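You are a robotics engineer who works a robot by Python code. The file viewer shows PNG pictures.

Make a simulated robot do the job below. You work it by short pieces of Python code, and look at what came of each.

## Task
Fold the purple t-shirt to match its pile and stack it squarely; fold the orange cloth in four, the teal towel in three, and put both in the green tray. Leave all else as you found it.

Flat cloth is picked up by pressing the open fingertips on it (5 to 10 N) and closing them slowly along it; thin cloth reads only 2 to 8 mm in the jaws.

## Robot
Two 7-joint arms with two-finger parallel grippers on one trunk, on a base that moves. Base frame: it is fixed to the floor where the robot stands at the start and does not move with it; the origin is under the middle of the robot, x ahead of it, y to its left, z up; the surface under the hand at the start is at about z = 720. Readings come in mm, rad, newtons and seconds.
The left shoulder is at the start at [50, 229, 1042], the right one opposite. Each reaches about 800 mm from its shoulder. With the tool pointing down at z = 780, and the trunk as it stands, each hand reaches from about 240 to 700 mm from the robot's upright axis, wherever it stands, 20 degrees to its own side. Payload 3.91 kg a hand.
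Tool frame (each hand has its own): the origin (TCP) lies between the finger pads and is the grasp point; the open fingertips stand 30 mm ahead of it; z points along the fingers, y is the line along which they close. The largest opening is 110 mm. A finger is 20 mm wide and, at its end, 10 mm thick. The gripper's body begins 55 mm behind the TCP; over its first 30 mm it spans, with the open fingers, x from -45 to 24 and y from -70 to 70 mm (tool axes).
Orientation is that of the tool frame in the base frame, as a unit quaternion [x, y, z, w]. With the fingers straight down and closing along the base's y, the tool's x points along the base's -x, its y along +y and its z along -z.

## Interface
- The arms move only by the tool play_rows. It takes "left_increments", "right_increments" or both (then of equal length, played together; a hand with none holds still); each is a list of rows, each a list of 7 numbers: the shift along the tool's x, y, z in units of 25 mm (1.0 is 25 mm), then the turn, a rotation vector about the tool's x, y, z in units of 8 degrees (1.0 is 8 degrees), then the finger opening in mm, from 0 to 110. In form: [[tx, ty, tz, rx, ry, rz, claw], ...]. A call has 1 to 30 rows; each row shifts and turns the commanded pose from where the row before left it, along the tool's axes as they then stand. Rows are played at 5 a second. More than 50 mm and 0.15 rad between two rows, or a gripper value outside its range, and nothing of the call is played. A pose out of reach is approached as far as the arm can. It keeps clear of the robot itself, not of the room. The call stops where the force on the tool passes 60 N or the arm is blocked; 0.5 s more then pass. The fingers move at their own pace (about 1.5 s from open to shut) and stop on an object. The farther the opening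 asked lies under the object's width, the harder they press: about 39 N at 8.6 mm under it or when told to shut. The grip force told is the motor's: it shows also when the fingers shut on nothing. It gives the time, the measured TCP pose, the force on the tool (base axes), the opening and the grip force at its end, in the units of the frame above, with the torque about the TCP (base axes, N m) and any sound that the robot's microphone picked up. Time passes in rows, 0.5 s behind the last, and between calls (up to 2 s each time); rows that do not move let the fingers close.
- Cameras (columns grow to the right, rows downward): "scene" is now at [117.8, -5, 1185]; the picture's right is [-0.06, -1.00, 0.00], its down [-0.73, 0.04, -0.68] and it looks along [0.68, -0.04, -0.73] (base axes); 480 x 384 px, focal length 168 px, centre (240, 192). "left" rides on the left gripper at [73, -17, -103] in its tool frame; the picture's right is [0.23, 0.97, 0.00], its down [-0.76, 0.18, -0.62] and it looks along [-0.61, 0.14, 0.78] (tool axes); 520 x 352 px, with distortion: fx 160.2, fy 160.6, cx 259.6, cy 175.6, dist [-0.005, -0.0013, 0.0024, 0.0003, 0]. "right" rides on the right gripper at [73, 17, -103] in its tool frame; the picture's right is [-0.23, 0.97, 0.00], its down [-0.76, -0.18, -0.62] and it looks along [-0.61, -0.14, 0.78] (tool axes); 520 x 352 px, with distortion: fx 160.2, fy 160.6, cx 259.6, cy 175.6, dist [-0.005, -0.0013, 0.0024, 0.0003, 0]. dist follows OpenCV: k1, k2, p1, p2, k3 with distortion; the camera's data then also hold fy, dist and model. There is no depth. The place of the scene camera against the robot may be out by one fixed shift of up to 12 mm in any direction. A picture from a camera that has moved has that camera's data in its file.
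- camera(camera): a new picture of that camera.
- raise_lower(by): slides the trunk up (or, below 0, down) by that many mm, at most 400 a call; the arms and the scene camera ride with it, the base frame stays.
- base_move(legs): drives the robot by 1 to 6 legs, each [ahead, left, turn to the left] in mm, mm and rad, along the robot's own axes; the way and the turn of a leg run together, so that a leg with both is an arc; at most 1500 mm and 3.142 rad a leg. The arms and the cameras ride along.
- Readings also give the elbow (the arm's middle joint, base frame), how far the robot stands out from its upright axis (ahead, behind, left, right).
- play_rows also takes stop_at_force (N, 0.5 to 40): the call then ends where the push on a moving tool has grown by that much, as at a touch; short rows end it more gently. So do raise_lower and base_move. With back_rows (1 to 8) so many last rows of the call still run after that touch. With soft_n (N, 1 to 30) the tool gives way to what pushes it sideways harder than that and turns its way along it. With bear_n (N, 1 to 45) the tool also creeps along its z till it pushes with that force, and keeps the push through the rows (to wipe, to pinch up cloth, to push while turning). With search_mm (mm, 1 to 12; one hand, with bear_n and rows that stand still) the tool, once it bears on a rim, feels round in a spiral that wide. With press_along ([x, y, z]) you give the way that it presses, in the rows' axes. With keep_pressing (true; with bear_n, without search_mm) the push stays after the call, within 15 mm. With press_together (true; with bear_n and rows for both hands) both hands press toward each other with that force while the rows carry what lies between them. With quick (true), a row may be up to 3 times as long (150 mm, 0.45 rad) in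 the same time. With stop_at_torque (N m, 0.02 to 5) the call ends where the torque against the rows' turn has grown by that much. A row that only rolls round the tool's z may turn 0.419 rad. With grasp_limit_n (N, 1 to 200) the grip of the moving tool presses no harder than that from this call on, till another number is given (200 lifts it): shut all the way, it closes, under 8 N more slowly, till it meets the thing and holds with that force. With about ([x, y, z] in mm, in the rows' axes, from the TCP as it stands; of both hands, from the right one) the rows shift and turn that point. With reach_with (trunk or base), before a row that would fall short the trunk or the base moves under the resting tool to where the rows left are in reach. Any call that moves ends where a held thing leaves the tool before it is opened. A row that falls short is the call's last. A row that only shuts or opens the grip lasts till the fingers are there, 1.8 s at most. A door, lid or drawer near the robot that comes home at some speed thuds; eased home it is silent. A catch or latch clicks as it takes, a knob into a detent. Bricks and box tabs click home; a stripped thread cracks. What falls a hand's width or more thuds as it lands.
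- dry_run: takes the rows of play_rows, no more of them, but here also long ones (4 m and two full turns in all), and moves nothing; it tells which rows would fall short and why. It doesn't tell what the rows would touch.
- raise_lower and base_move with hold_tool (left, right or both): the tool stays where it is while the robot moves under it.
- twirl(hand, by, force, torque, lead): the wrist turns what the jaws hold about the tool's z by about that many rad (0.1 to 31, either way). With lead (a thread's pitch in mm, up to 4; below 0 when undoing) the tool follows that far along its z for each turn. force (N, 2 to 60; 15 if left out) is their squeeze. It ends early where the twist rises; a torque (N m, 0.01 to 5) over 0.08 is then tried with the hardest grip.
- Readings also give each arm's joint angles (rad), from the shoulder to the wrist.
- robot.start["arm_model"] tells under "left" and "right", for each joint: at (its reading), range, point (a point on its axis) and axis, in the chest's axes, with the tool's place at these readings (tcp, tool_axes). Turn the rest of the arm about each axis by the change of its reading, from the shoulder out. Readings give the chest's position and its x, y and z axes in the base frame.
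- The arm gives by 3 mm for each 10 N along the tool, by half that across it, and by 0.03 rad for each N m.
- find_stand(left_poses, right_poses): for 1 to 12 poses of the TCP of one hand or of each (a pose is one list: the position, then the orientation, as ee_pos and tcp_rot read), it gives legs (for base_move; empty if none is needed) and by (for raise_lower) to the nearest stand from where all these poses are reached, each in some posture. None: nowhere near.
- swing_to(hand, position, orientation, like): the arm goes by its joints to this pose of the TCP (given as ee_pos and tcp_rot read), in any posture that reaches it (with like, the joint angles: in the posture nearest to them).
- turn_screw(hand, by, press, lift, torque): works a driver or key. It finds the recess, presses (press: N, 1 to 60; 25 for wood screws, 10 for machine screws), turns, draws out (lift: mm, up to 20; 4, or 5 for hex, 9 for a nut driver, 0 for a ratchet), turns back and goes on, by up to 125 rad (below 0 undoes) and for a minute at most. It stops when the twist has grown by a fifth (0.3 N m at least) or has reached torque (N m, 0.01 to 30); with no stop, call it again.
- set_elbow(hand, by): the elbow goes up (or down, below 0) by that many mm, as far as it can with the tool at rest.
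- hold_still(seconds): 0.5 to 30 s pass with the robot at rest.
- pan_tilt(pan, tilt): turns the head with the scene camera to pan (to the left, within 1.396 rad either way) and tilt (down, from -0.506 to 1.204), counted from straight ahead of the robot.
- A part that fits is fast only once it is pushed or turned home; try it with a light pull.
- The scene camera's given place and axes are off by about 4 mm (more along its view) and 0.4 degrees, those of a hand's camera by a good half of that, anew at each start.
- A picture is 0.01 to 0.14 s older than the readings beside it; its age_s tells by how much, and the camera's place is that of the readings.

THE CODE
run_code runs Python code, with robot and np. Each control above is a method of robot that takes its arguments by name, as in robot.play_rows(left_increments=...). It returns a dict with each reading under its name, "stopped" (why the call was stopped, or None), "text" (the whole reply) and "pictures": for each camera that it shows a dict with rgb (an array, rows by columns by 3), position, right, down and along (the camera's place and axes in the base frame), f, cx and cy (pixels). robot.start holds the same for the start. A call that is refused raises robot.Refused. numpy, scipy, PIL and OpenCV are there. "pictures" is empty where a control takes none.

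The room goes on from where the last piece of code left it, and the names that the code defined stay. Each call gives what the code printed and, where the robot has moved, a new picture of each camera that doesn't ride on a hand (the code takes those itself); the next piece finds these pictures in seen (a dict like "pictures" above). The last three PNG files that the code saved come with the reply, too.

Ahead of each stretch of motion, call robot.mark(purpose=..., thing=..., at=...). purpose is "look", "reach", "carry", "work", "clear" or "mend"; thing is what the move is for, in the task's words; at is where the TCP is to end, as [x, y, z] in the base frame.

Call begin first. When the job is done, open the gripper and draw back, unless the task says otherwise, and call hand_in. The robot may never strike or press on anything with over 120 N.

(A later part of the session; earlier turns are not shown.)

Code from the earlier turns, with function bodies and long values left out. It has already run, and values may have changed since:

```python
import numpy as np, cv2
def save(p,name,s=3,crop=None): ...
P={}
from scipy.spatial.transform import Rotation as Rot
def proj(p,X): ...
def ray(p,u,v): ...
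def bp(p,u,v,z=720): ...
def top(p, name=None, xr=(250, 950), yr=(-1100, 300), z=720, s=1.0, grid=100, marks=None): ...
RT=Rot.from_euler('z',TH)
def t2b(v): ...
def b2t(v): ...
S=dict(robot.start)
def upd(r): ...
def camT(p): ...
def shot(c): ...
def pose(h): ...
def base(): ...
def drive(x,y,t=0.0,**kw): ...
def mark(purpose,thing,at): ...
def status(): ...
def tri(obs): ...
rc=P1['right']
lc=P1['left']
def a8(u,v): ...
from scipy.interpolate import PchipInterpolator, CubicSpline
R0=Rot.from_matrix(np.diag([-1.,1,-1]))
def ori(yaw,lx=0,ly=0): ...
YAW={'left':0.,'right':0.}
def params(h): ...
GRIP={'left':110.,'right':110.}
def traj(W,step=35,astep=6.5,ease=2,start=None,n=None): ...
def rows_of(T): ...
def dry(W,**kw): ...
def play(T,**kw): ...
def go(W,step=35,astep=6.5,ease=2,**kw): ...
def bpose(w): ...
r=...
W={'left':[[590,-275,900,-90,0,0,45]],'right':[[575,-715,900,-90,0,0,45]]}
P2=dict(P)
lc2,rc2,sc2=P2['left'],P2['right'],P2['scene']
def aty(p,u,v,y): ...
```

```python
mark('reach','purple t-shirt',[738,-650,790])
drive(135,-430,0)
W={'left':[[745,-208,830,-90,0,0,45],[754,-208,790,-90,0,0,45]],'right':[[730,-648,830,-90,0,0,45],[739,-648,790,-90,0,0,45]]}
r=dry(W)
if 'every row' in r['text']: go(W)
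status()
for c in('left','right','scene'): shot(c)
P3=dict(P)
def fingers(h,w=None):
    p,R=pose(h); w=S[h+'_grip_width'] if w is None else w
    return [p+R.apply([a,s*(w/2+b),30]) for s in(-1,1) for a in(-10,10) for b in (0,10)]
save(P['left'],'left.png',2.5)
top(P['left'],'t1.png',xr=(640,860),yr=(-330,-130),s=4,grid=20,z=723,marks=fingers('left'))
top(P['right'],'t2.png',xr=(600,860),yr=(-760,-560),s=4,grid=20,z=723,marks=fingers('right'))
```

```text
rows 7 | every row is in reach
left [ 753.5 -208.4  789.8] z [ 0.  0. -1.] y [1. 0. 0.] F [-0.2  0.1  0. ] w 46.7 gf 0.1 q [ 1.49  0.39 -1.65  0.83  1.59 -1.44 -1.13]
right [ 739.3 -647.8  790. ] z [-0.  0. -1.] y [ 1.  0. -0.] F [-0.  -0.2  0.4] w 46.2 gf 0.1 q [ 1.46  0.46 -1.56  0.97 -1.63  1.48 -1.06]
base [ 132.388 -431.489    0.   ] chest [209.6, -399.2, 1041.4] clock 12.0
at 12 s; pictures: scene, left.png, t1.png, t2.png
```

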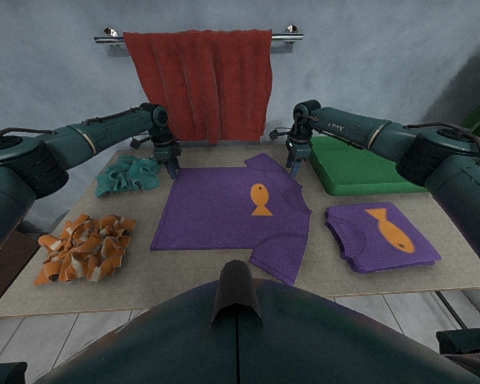

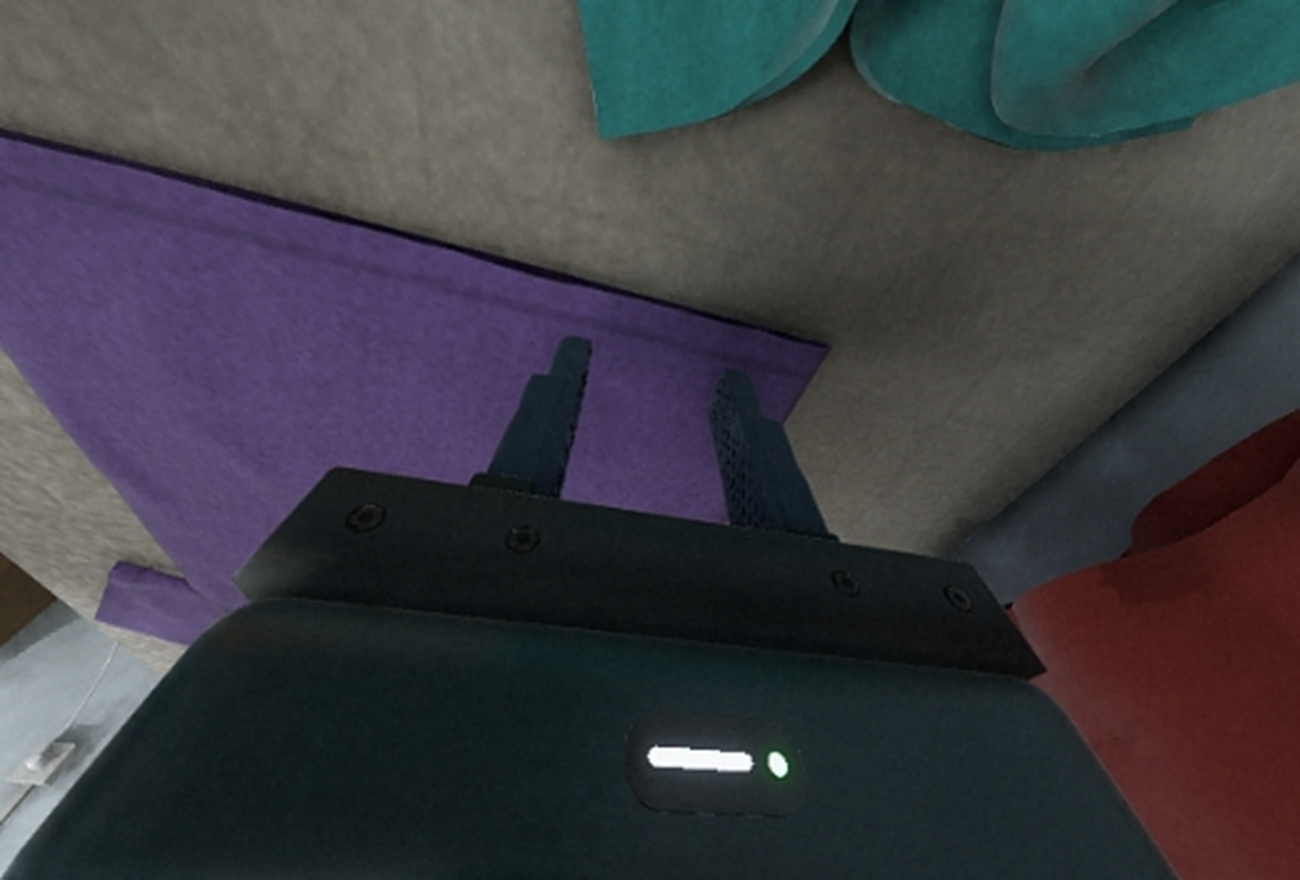

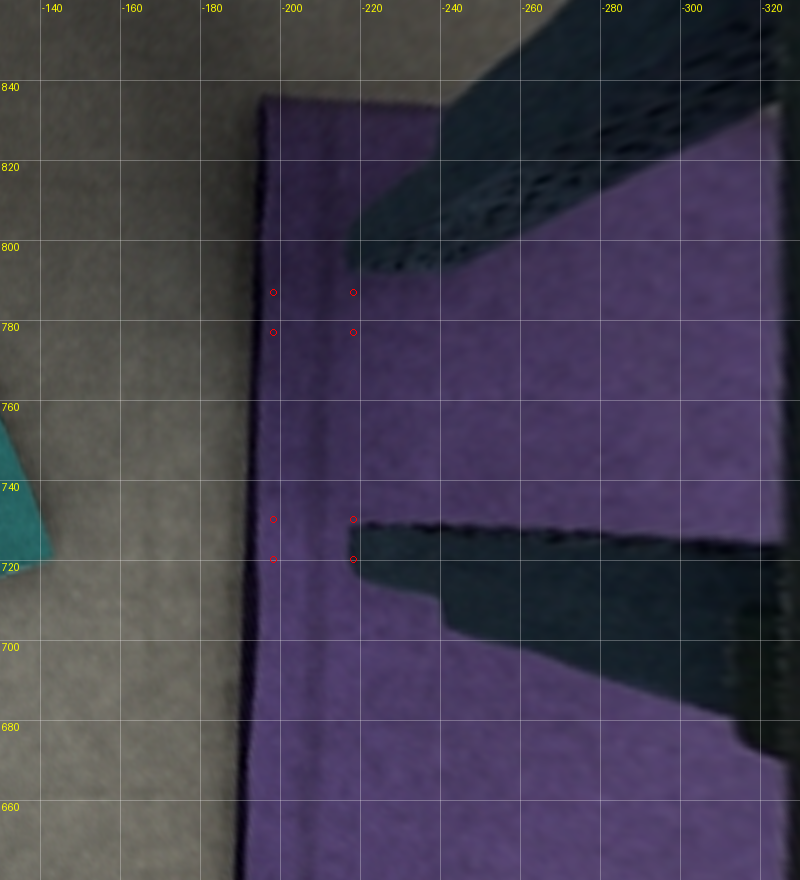

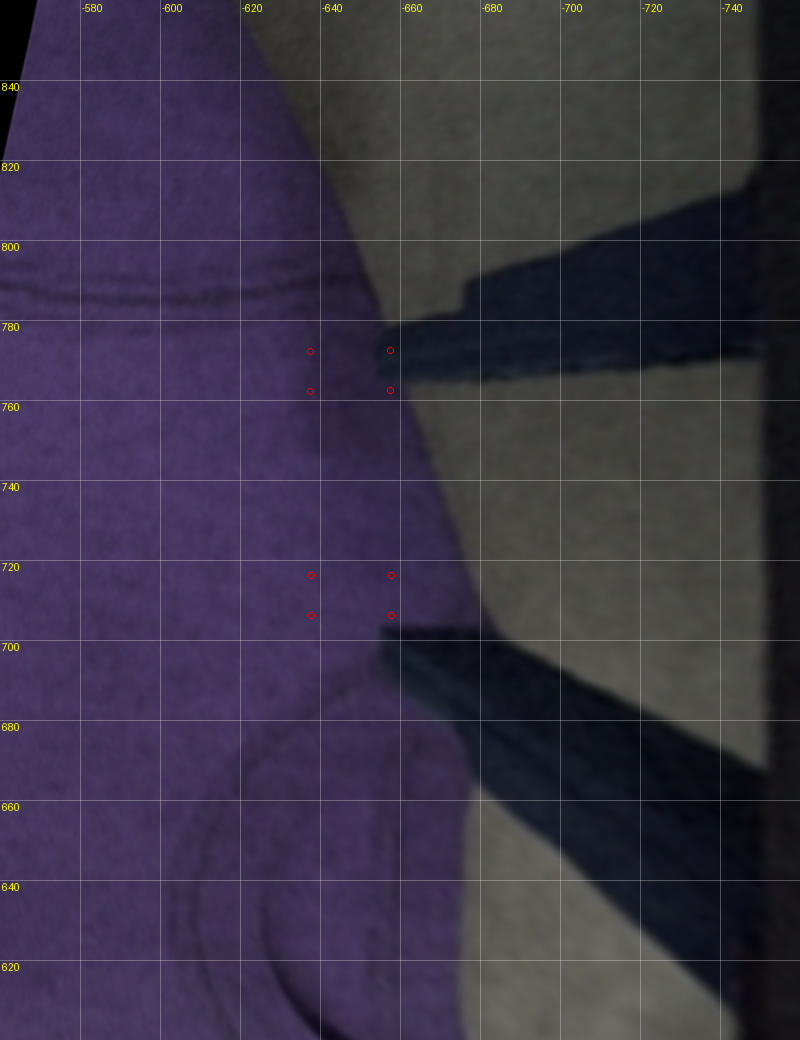

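```python
def still(hs,grips,**kw):
    r=upd(robot.play_rows(**{h+'_increments':[[0,0,0,0,0,0,float(g)] for g in (grips[h] if isinstance(grips,dict) else grips)] for h in hs},**kw))
    for h in hs: GRIP[h]=float((grips[h] if isinstance(grips,dict) else grips)[-1])
    return r
B=('left','right')
go({'left':[[754,-212,760,-90,0,0,45]],'right':[[738,-647,760,-90,0,0,45]]},step=20,ease=1)
r=still(B,[45]*6,bear_n=8); print(r['text']); status()
```

```text
clock: 14.9
left_ee_pos: [780.6, -71.6, 753.6]
left_tcp_rot: [0.642, 0.767, 0.001, 0.002]
left_contact_force: [-1.0, 0.1, 7.9]
left_mean force: [-0.55, 0.01, 5.05]
left_wrist_torque: [0.0, 0.02, 0.0]
left_grip_width: 44.2
left_grip_force: 1.6
left_joint angles: [1.424, 0.354, -1.639, 0.766, 1.562, -1.388, -1.162]
left_elbow: [488.9, -23.1, 997.1]
right_ee_pos: [842.6, -502.5, 754.5]
right_tcp_rot: [0.642, 0.767, 0.002, 0.004]
right_contact_force: [-1.8, -1.3, 8.8]
right_mean force: [-0.57, -0.58, 5.93]
right_wrist_torque: [0.11, -0.08, 0.0]
right_grip_width: 45.1
right_grip_force: 0.0
right_joint angles: [1.396, 0.443, -1.574, 0.944, -1.658, 1.412, -1.052]
right_elbow: [602.1, -675.8, 991.0]
left joints allow a turn about the tool's z of: [1.745, -4.189]
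right joints allow a turn about the tool's z of: [4.014, -1.92]
trunk travel left (down, up): [-263.0, 240.0]
robot x, y, heading: [208.3, -400.4, 0.182]
stands out: [680.0, 300.0, 380.0, 410.0]
chest position: [208.2, -399.3, 1041.3]
chest axes: [[0.9829, 0.1843, 0.0018], [-0.1843, 0.9829, 0.0], [-0.0018, -0.0003, 1.0]]
head pan, tilt: [-0.056, 0.822]
left [ 754.7 -211.7  753.6] z [ 0. -0. -1.] y [ 1.   -0.01  0.  ] F [-1.   0.3  7.9] w 44.2 gf 1.6 q [ 1.42  0.35 -1.64  0.77  1.56 -1.39 -1.16]
right [ 737.7 -646.7  754.5] z [ 0.01 -0.   -1.  ] y [ 1.   -0.01  0.01] F [-2.  -1.   8.8] w 45.1 gf 0.0 q [ 1.4   0.44 -1.57  0.94 -1.66  1.41 -1.05]
base [ 132.388 -431.489    0.   ] chest [208.2, -399.3, 1041.3] clock 14.9
at 15 s; pictures: scene
```

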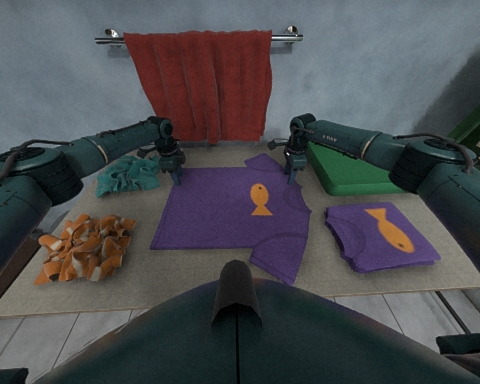

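```python
r=still(B,[39,33,27,21,15,8,0,0],bear_n=8); status()
for c in('left','right'): shot(c); save(P[c],c+'.png',4,(130,40,390,240))
```

```text
left [ 755.1 -212.3  753.7] z [ 0.01 -0.   -1.  ] y [ 1.   -0.01  0.01] F [ 0.7 -0.7  8.3] w 2.8 gf 25.6 q [ 1.42  0.36 -1.64  0.78  1.55 -1.38 -1.16]
right [ 738.2 -646.5  754.5] z [ 0.01  0.   -1.  ] y [ 1.   -0.01  0.01] F [-0.3  1.2  7.5] w 3.6 gf 31.7 q [ 1.4   0.44 -1.57  0.94 -1.66  1.41 -1.06]
base [ 132.388 -431.489    0.   ] chest [208.4, -399.4, 1041.3] clock 18.7
at 19 s; pictures: scene, left.png, right.png
```

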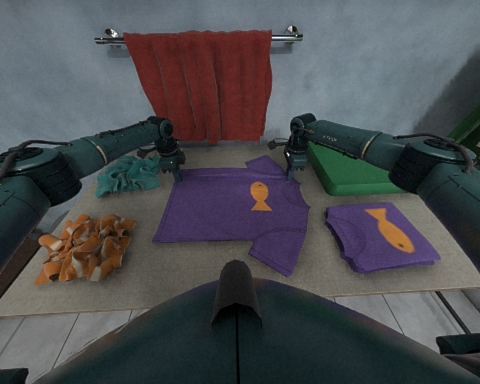

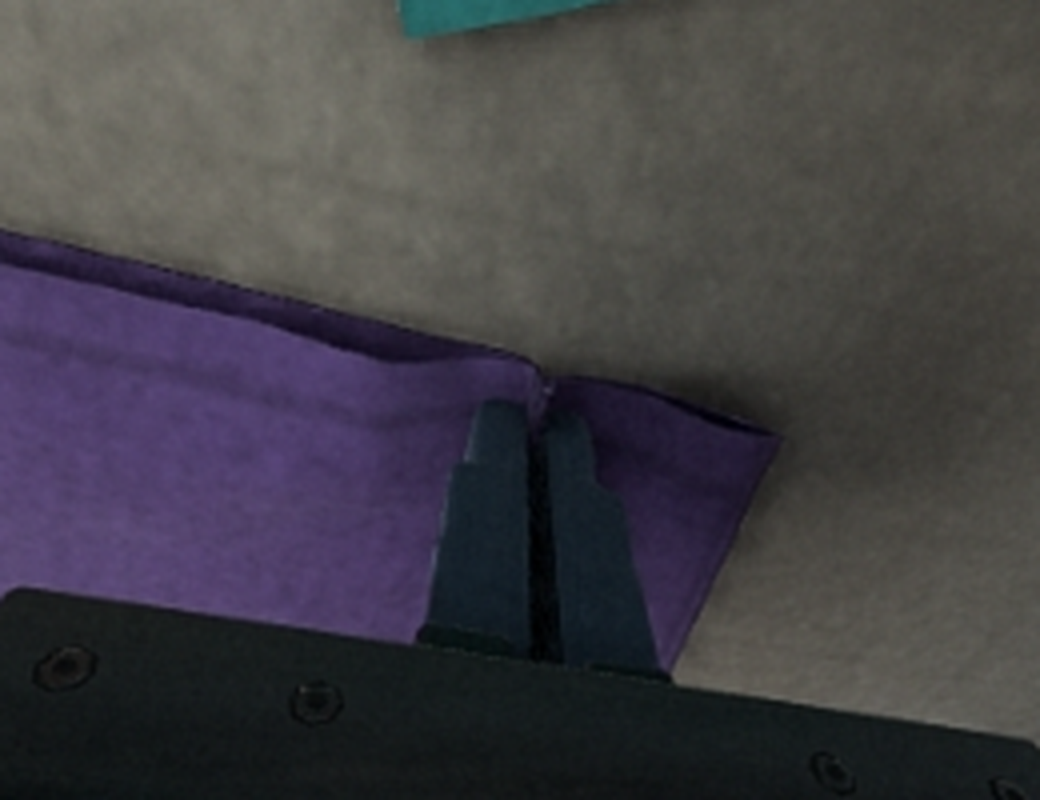

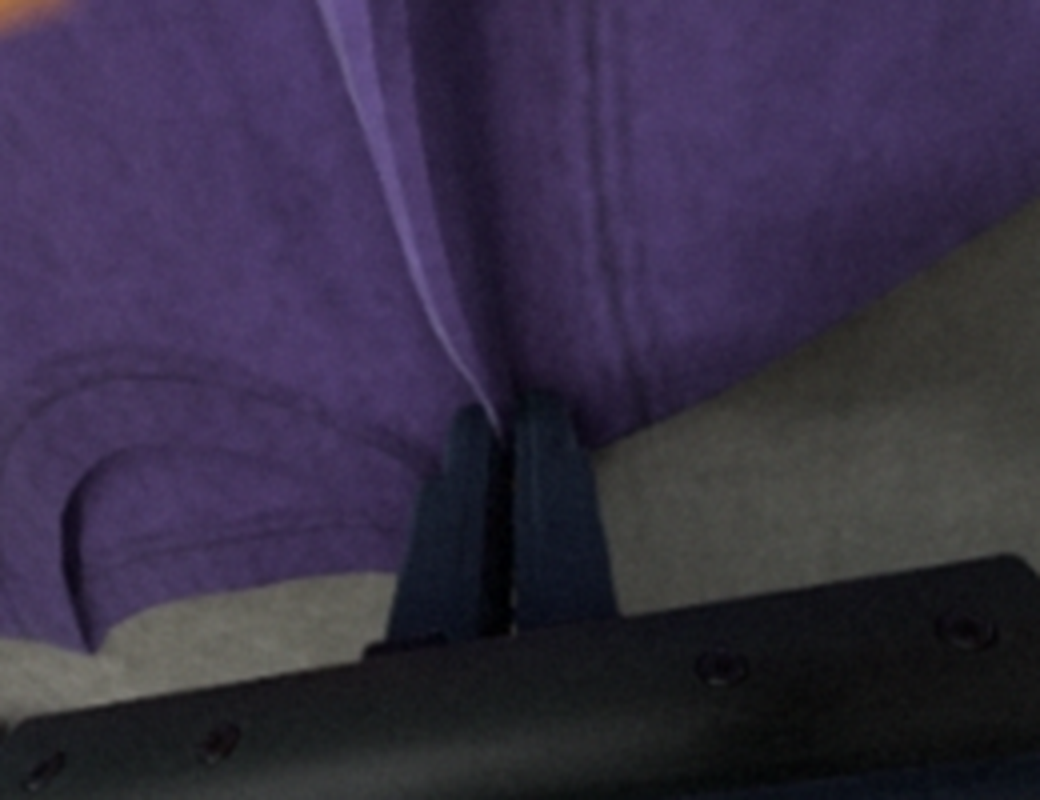

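```python
mark('work','purple t-shirt',[745,-650,860])
go({'left':[[752,-210,860,-90,5,0,0]],'right':[[740,-649,860,-90,5,0,0]]},step=25); status()
for c in('left','right','scene'): shot(c)
for c in('left','right'): save(P[c],c+'.png',2.5)
save(P['scene'],'scene.png',5,(110,90,370,300))
```

```text
left off by [ 0.3  0.1 -5. ]
right off by [-0.2  0.2 -5.5]
left [ 752.3 -209.9  855. ] z [ 0.08  0.   -1.  ] y [1.   0.01 0.08] F [-0.3 -0.9 -0.2] w 2.8 gf 25.2 q [ 1.59  0.47 -1.6   1.    1.56 -1.5  -1.04]
right [ 739.8 -648.8  854.5] z [ 0.08  0.   -1.  ] y [1.   0.   0.08] F [-0.1  0.9 -0.2] w 3.6 gf 31.3 q [ 1.55  0.53 -1.53  1.1  -1.64  1.53 -1.  ]
base [ 132.388 -431.489    0.   ] chest [209.7, -399.3, 1041.4] clock 20.5
at 21 s; pictures: scene, left.png, right.png, scene.png
```

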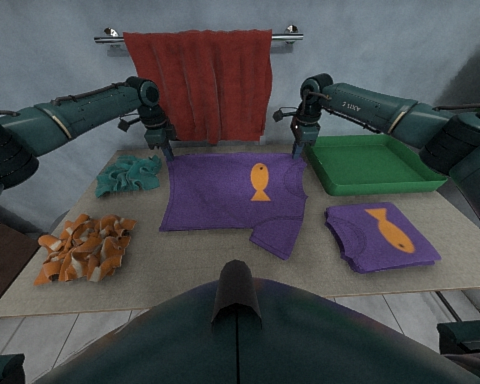

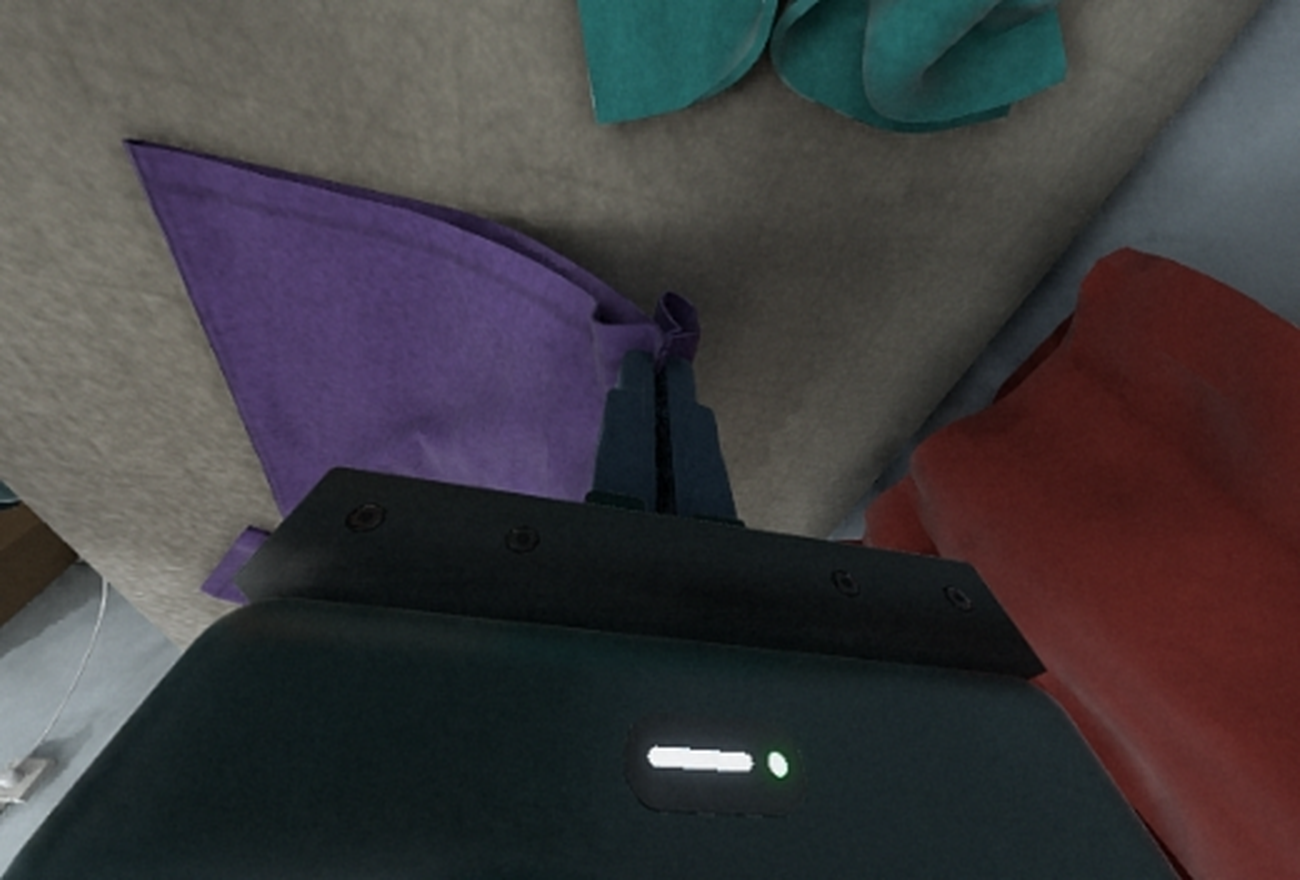

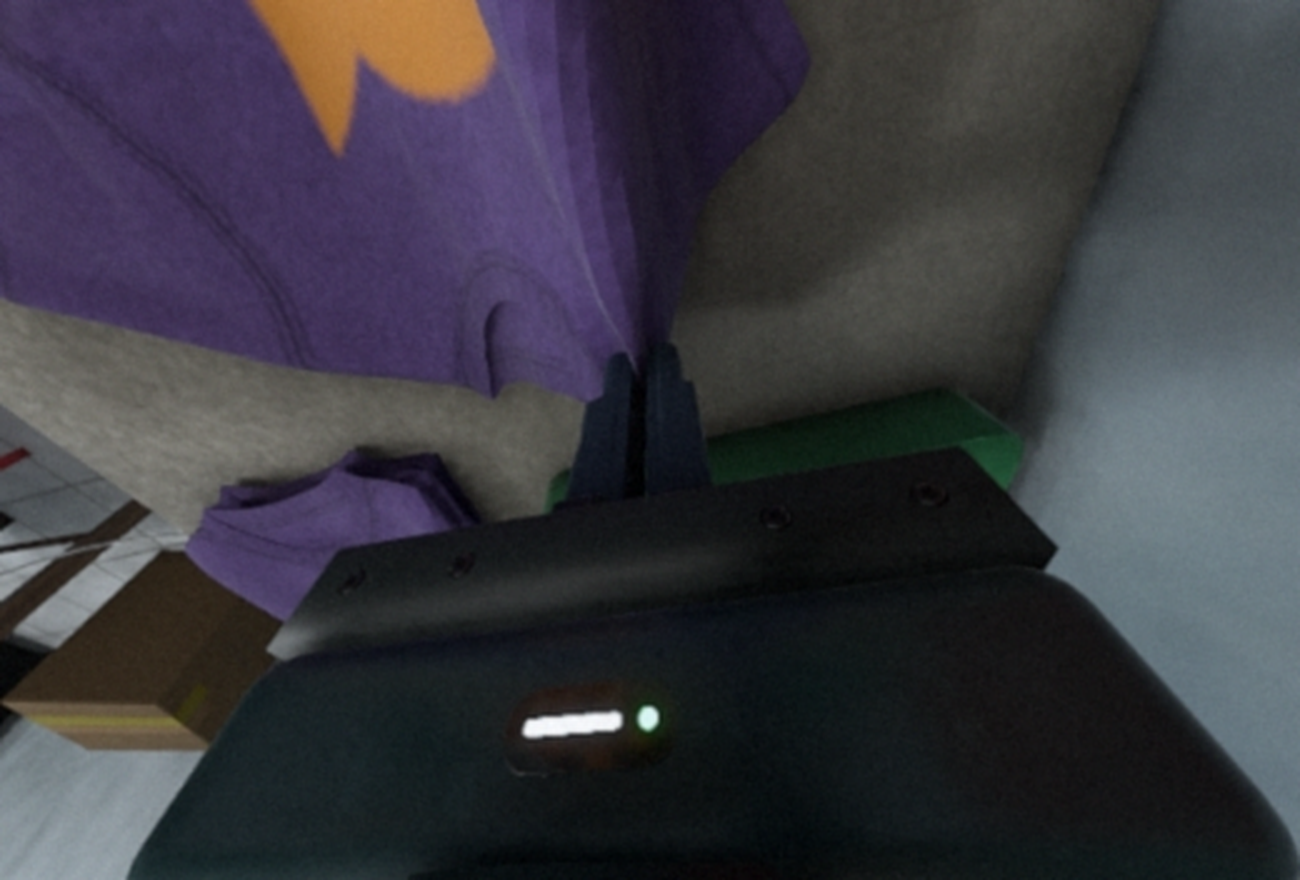

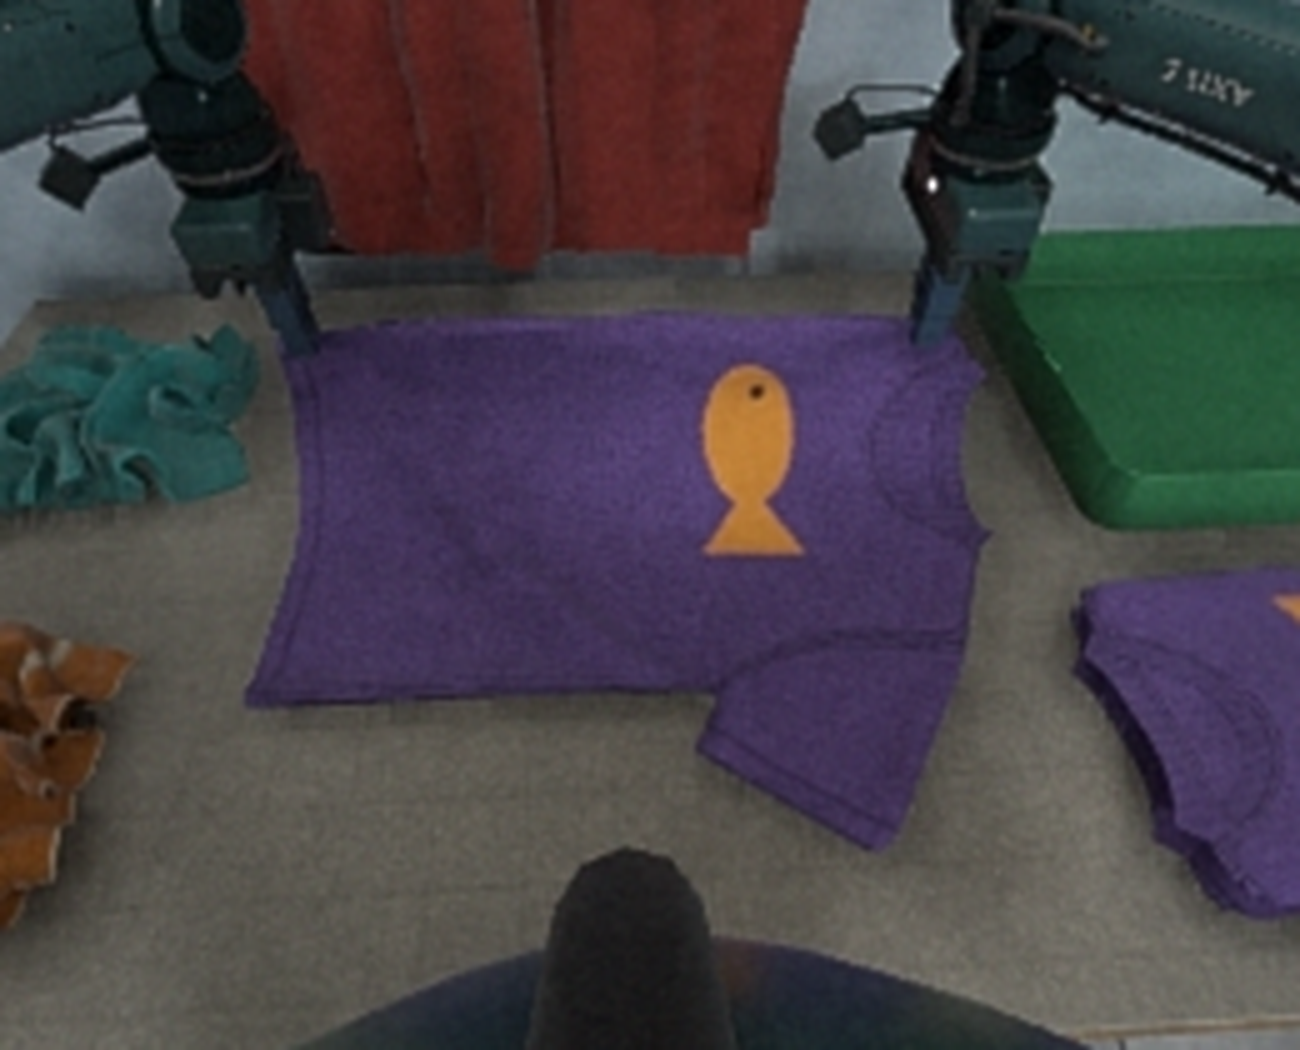

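```python
TZ=722.
def tip(x,y,h,yaw,lx=0,ly=0,g=0):
    p=np.array([x,y,TZ+h])-ori(yaw,lx,ly).apply([0,0,30]); return [*p,yaw,lx,ly,g]
mark('work','purple t-shirt',[785,-650,1130])
upd(robot.raise_lower(by=60))
yl,yr=-211,-649
up=lambda y:[tip(775,y,280,-90,20),tip(798,y,385,-90,32)]
dn=lambda y:[tip(765,y,342,-90,32),tip(680,y,265,-90,28),tip(600,y,195,-90,24),tip(520,y,120,-90,20),tip(450,y,55,-90,20),tip(405,y,8,-90,20)]
r=dry({'left':up(yl)+dn(yl),'right':up(yr)+dn(yr)})
r=dry({'left':up(yl),'right':up(yr)})
if 'every row' in r['text']: go({'left':up(yl),'right':up(yr)},step=30)
status()
for c in('left','right','scene'): shot(c)
for c in('left','right'): save(P[c],c+'.png',2)
save(P['scene'],'scene.png',3)
```

```text
rows 24 | left hand would fall short: row 22, 23 (row 22: joint 4 at its end (1 is at the shoulder); short by 32.0 mm and 0.0 rad; the last pose is in reach with the trunk moved by 50.0 mm; with reach_with the robot looks for a place from which the rows are in reach)
right hand would fall short: row 22, 23 (row 22: joint 4 at its end (1 is at the shoulder); short by 35.0 mm and 0.0 rad; the last pose is in reach with the trunk moved by 50.0 mm; with reach_with the robot looks for a place from which the rows are in reach)
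rows 9 | every row is in reach
left [ 781.6 -210.9 1133.8] z [ 0.53 -0.   -0.85] y [ 0.85 -0.    0.53] F [-0.2 -1.  -0.6] w 2.6 gf 25.0 q [ 1.89  0.55 -1.48  1.15  1.4  -1.45 -0.97]
right [ 779.2 -648.4 1134.5] z [ 0.53 -0.   -0.85] y [0.85 0.   0.53] F [-0.2  1.  -0.9] w 3.5 gf 30.8 q [ 1.86  0.56 -1.43  1.18 -1.79  1.48 -0.95]
base [ 132.388 -431.489    0.   ] chest [209.6, -399.2, 1103.2] clock 25.0
at 25 s; pictures: scene, left.png, right.png, scene.png
```

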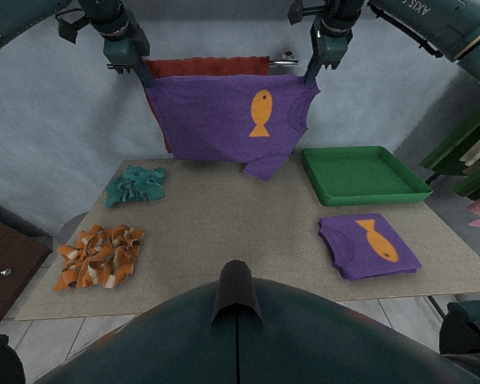

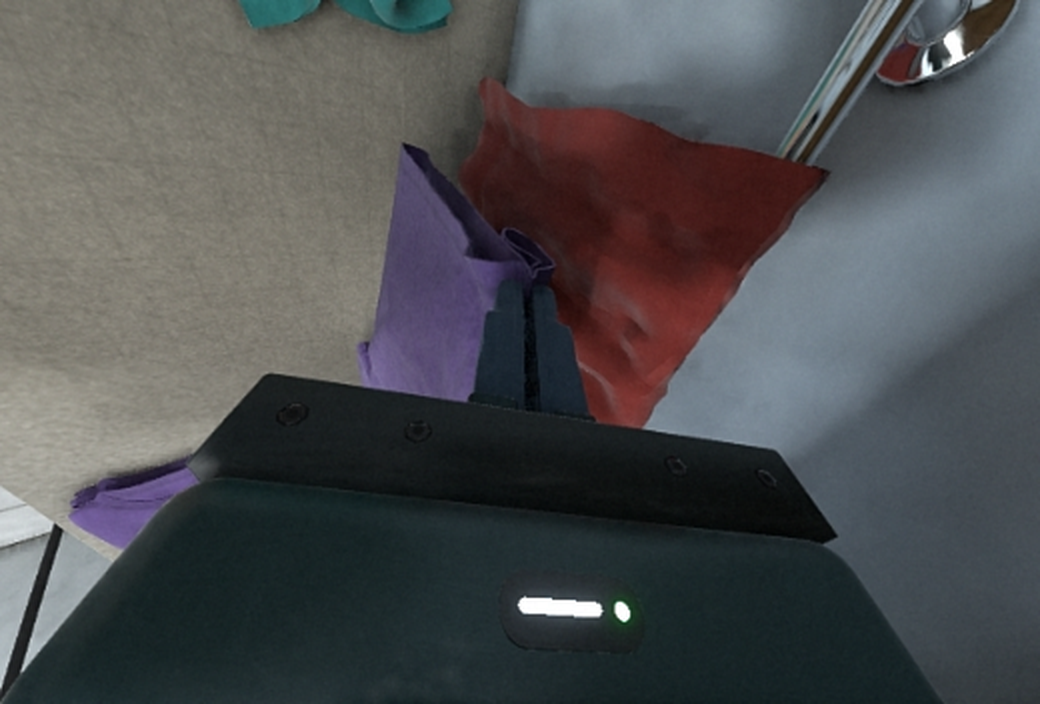

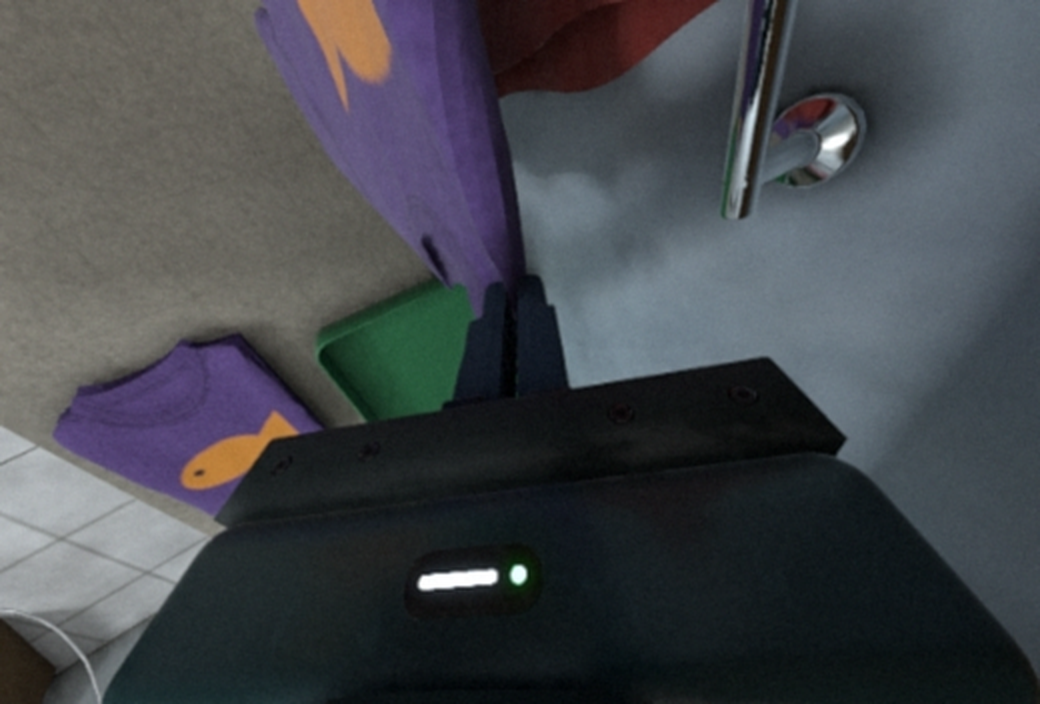

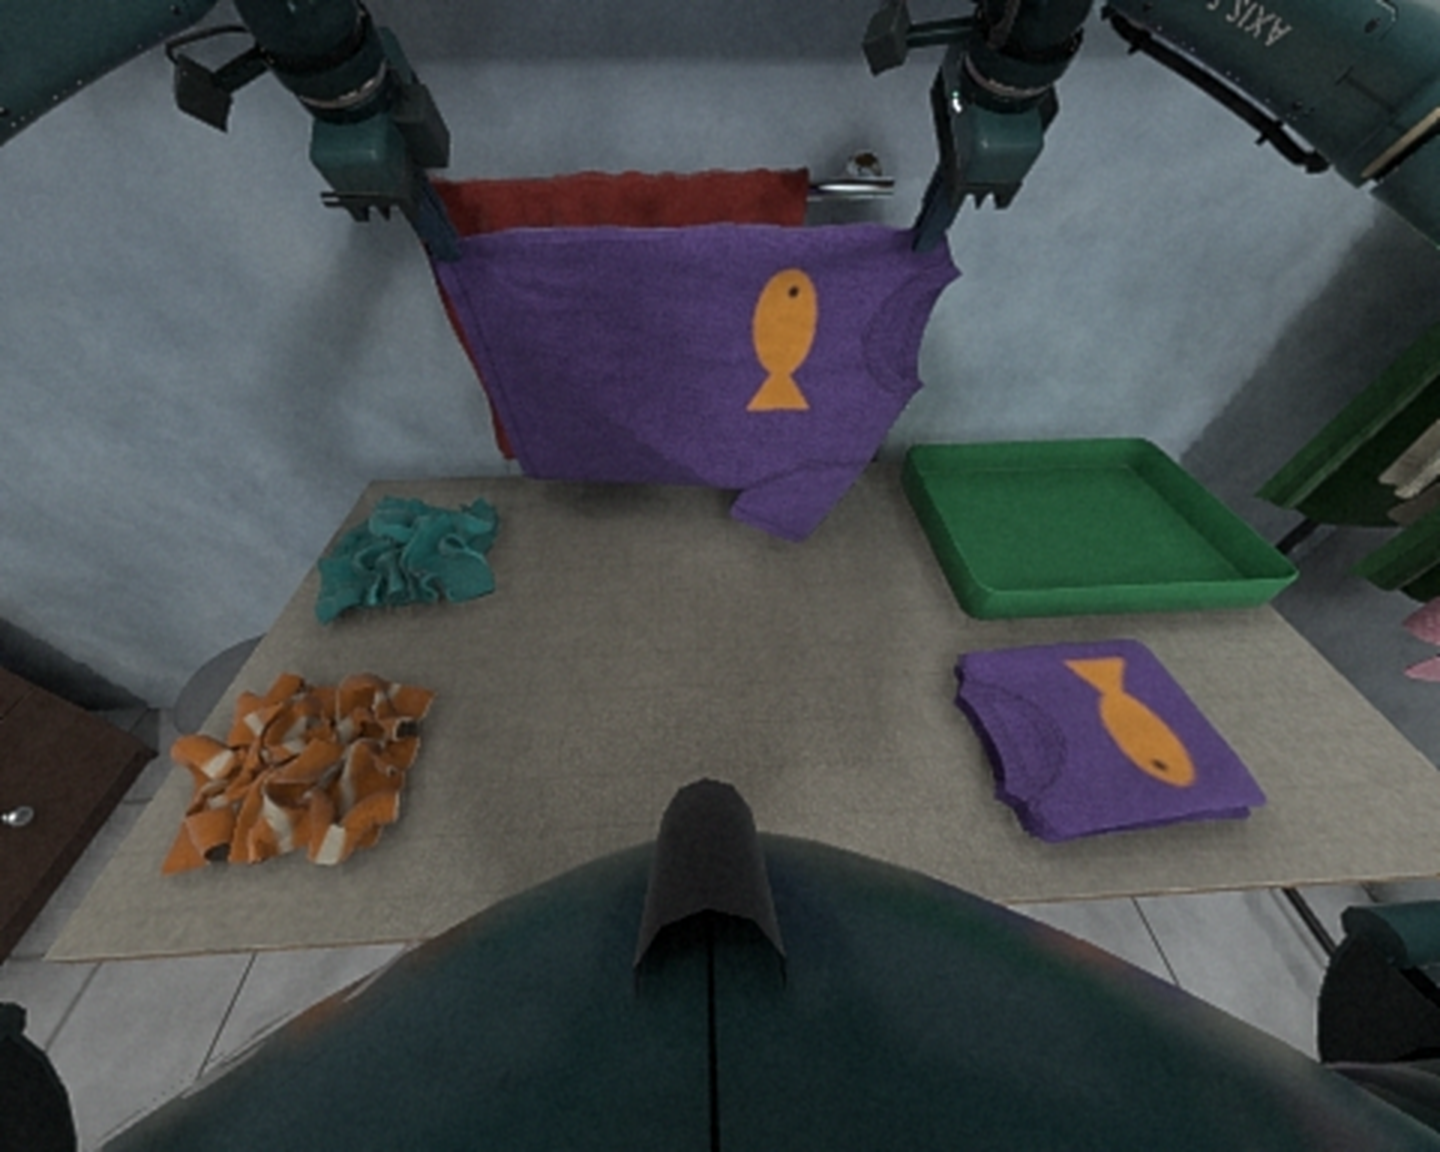

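```python
print('sleeve tip',tri([(P['scene'],806/3,541/3),(P['right'],262/2,9/2)]), 'low corner',tri([(P['scene'],731/3,515/3),(P['left'],360/2,343/2)]))
AM=robot.start['arm_model']
def fk(h,q):
    m=AM[h]; R=np.eye(3); t=np.zeros(3); pts=[]
    for i in range(7):
        p=np.array(m['point'][i]); a=np.array(m['axis'][i]); a=a/np.linalg.norm(a)
        pts.append(R@p+t)
        Ri=Rot.from_rotvec(a*(q[i]-m['at'][i])).as_matrix()
        t=R@(p-Ri@p)+t; R=R@Ri
    return R@np.array(m['tcp'])+t, R@np.array(m['tool_axes']).T, np.array(pts)
for q4 in(0.035,0.3,0.6,2.3,2.513):
    q=list(AM['left']['at']);q[3]=q4; p,R,pts=fk('left',q); print(q4,np.linalg.norm(pts[5]-pts[1]))
dn=lambda y:[tip(767,y,342,-90,30),tip(685,y,265,-90,24),tip(603,y,195,-90,17),tip(523,y,120,-90,10),tip(453,y,55,-90,5),tip(408,y,9,-90,3)]
r=dry({'left':dn(yl),'right':dn(yr)},step=25)
```

```text
sleeve tip (array([ 749.5, -523.9,  813.6]), [[-12.8, -7.0], [2.8, 42.8]]) low corner (array([ 774.7, -476.3,  800.7]), [[-0.4, 0.4], [0.5, 0.6]])
0.035 610.7390175696264
0.3 609.2517448801941
0.6 594.6910294888102
2.3 285.8241775890826
2.513 226.79362586793908
rows 24 | every row is in reach
at 27 s; pictures: scene
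```

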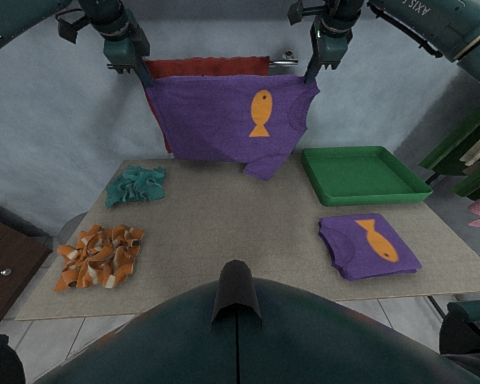

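```python
dn=lambda y:[tip(755,y,356,-90,30),tip(688,y,287,-90,24),tip(608,y,210,-90,17),tip(525,y,128,-90,10),tip(455,y,57,-90,5),tip(408,y,9,-90,3)]
mark('work','purple t-shirt',[408,-649,761])
r=dry({'left':dn(yl),'right':dn(yr)},step=25)
if 'every row' in r['text']: go({'left':dn(yl),'right':dn(yr)},step=25)
status()
for c in('left','right','scene'): shot(c)
for c in('left','right'): save(P[c],c+'.png',2)
save(P['scene'],'scene.png',3)
```

```text
rows 24 | every row is in reach
left [ 406.3 -211.9  761.6] z [ 0.05 -0.   -1.  ] y [ 1.   -0.    0.05] F [ 0.3 -1.   0.4] w 2.6 gf 24.7 q [ 1.27  1.09 -1.92  2.39  0.95 -1.27 -0.15]
right [ 407.8 -647.6  759.8] z [ 0.06 -0.   -1.  ] y [1.   0.   0.06] F [0.4 0.2 0.1] w 3.5 gf 31.3 q [ 1.19  1.1  -1.84  2.39 -2.21  1.3  -0.16]
base [ 132.388 -431.489    0.   ] chest [209.7, -399.2, 1102.9] clock 31.8
at 32 s; pictures: scene, left.png, right.png, scene.png
```

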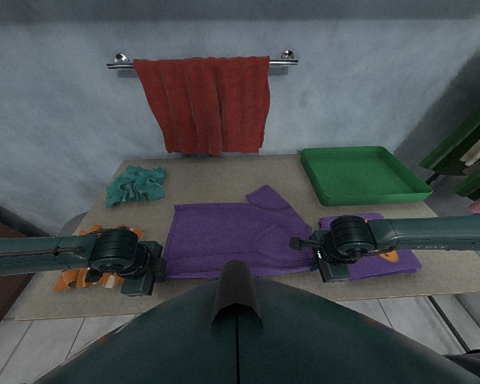

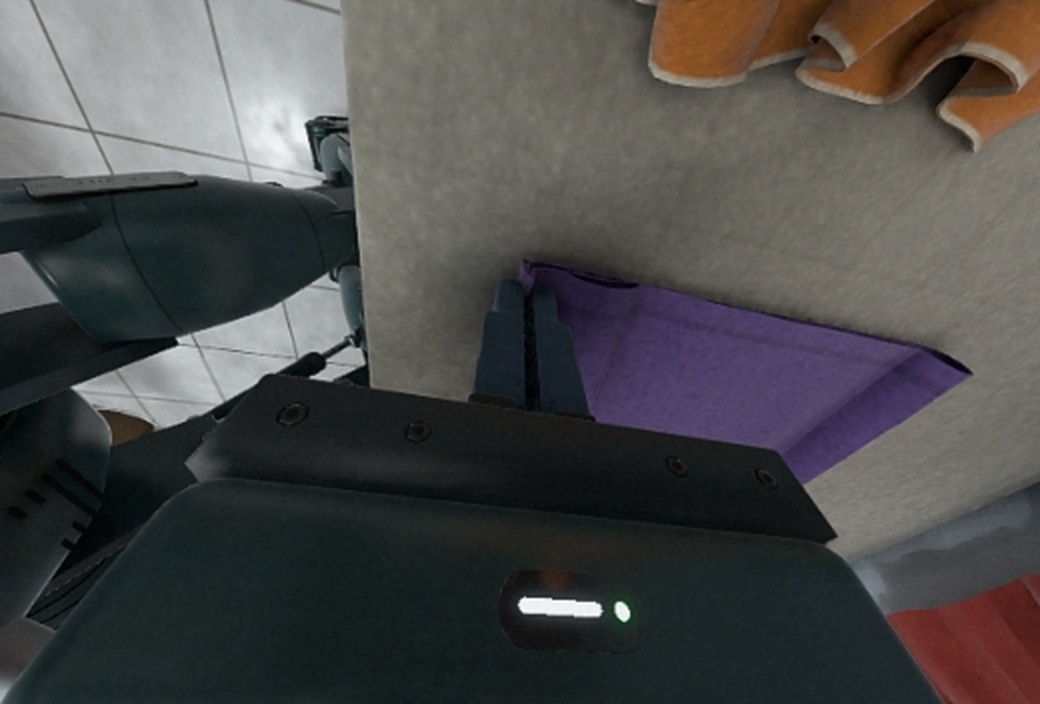

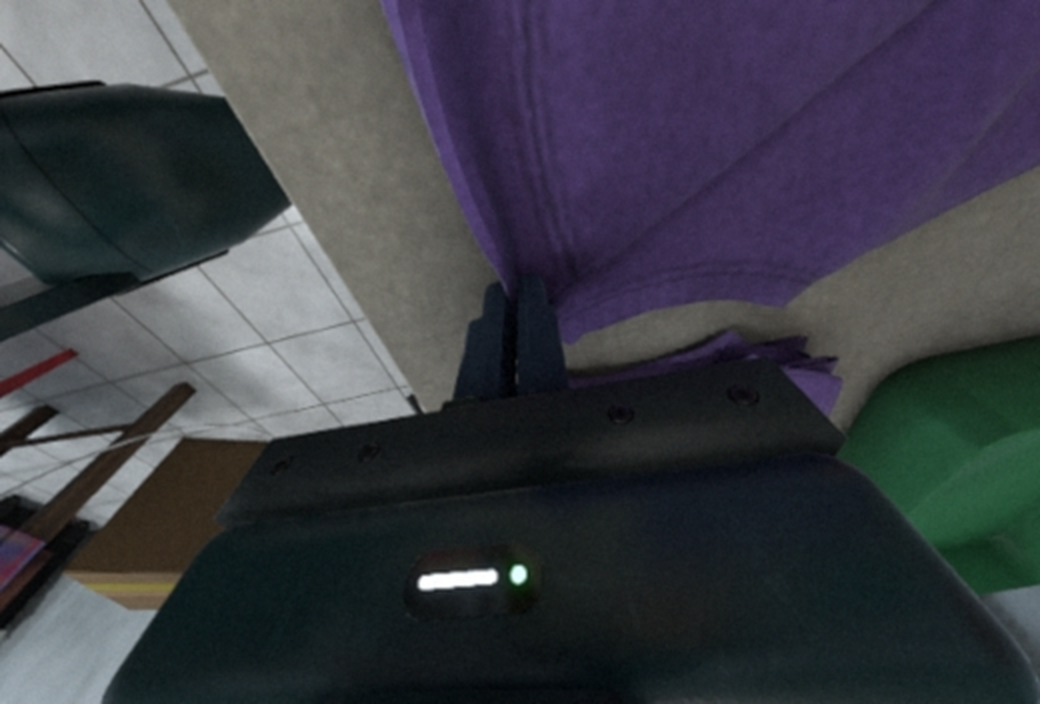

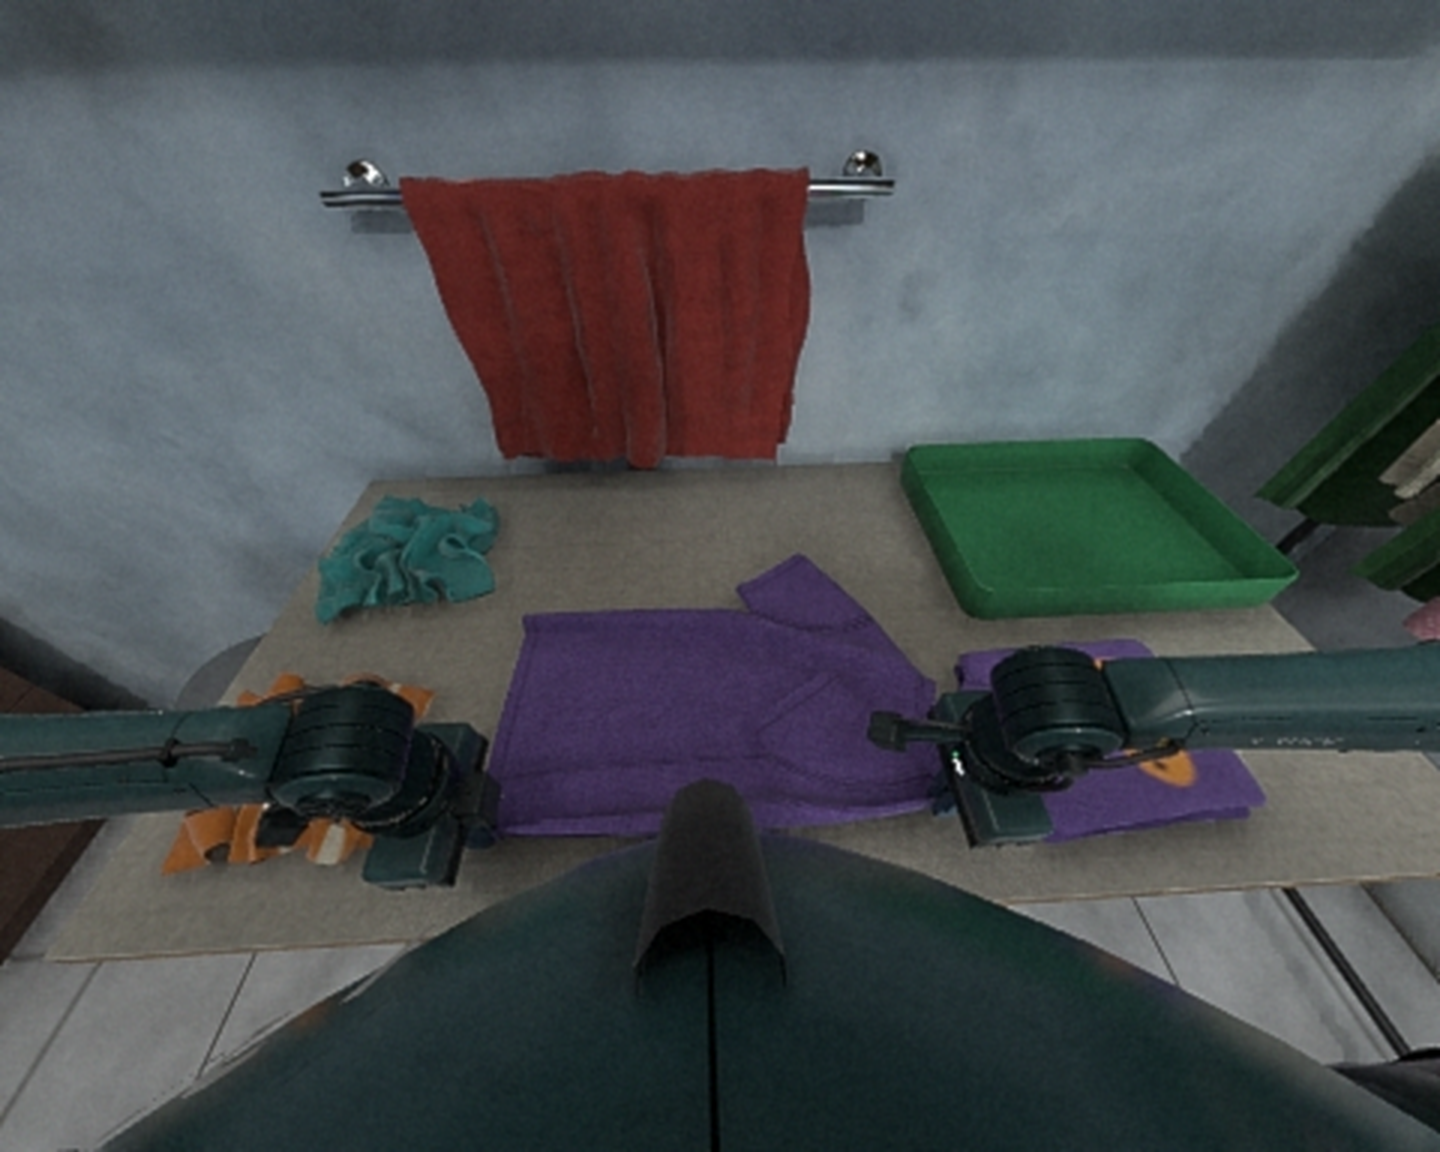

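```python
top(P['scene'],'t1.png',xr=(330,850),yr=(-760,-130),s=2.2,z=725,grid=50)
save(P['left'],'left.png',7,(340,130,520,260))
save(P['scene'],'scene.png',8,(150,175,330,290))
```

```text
at 32 s; pictures: t1.png, left.png, scene.png
```

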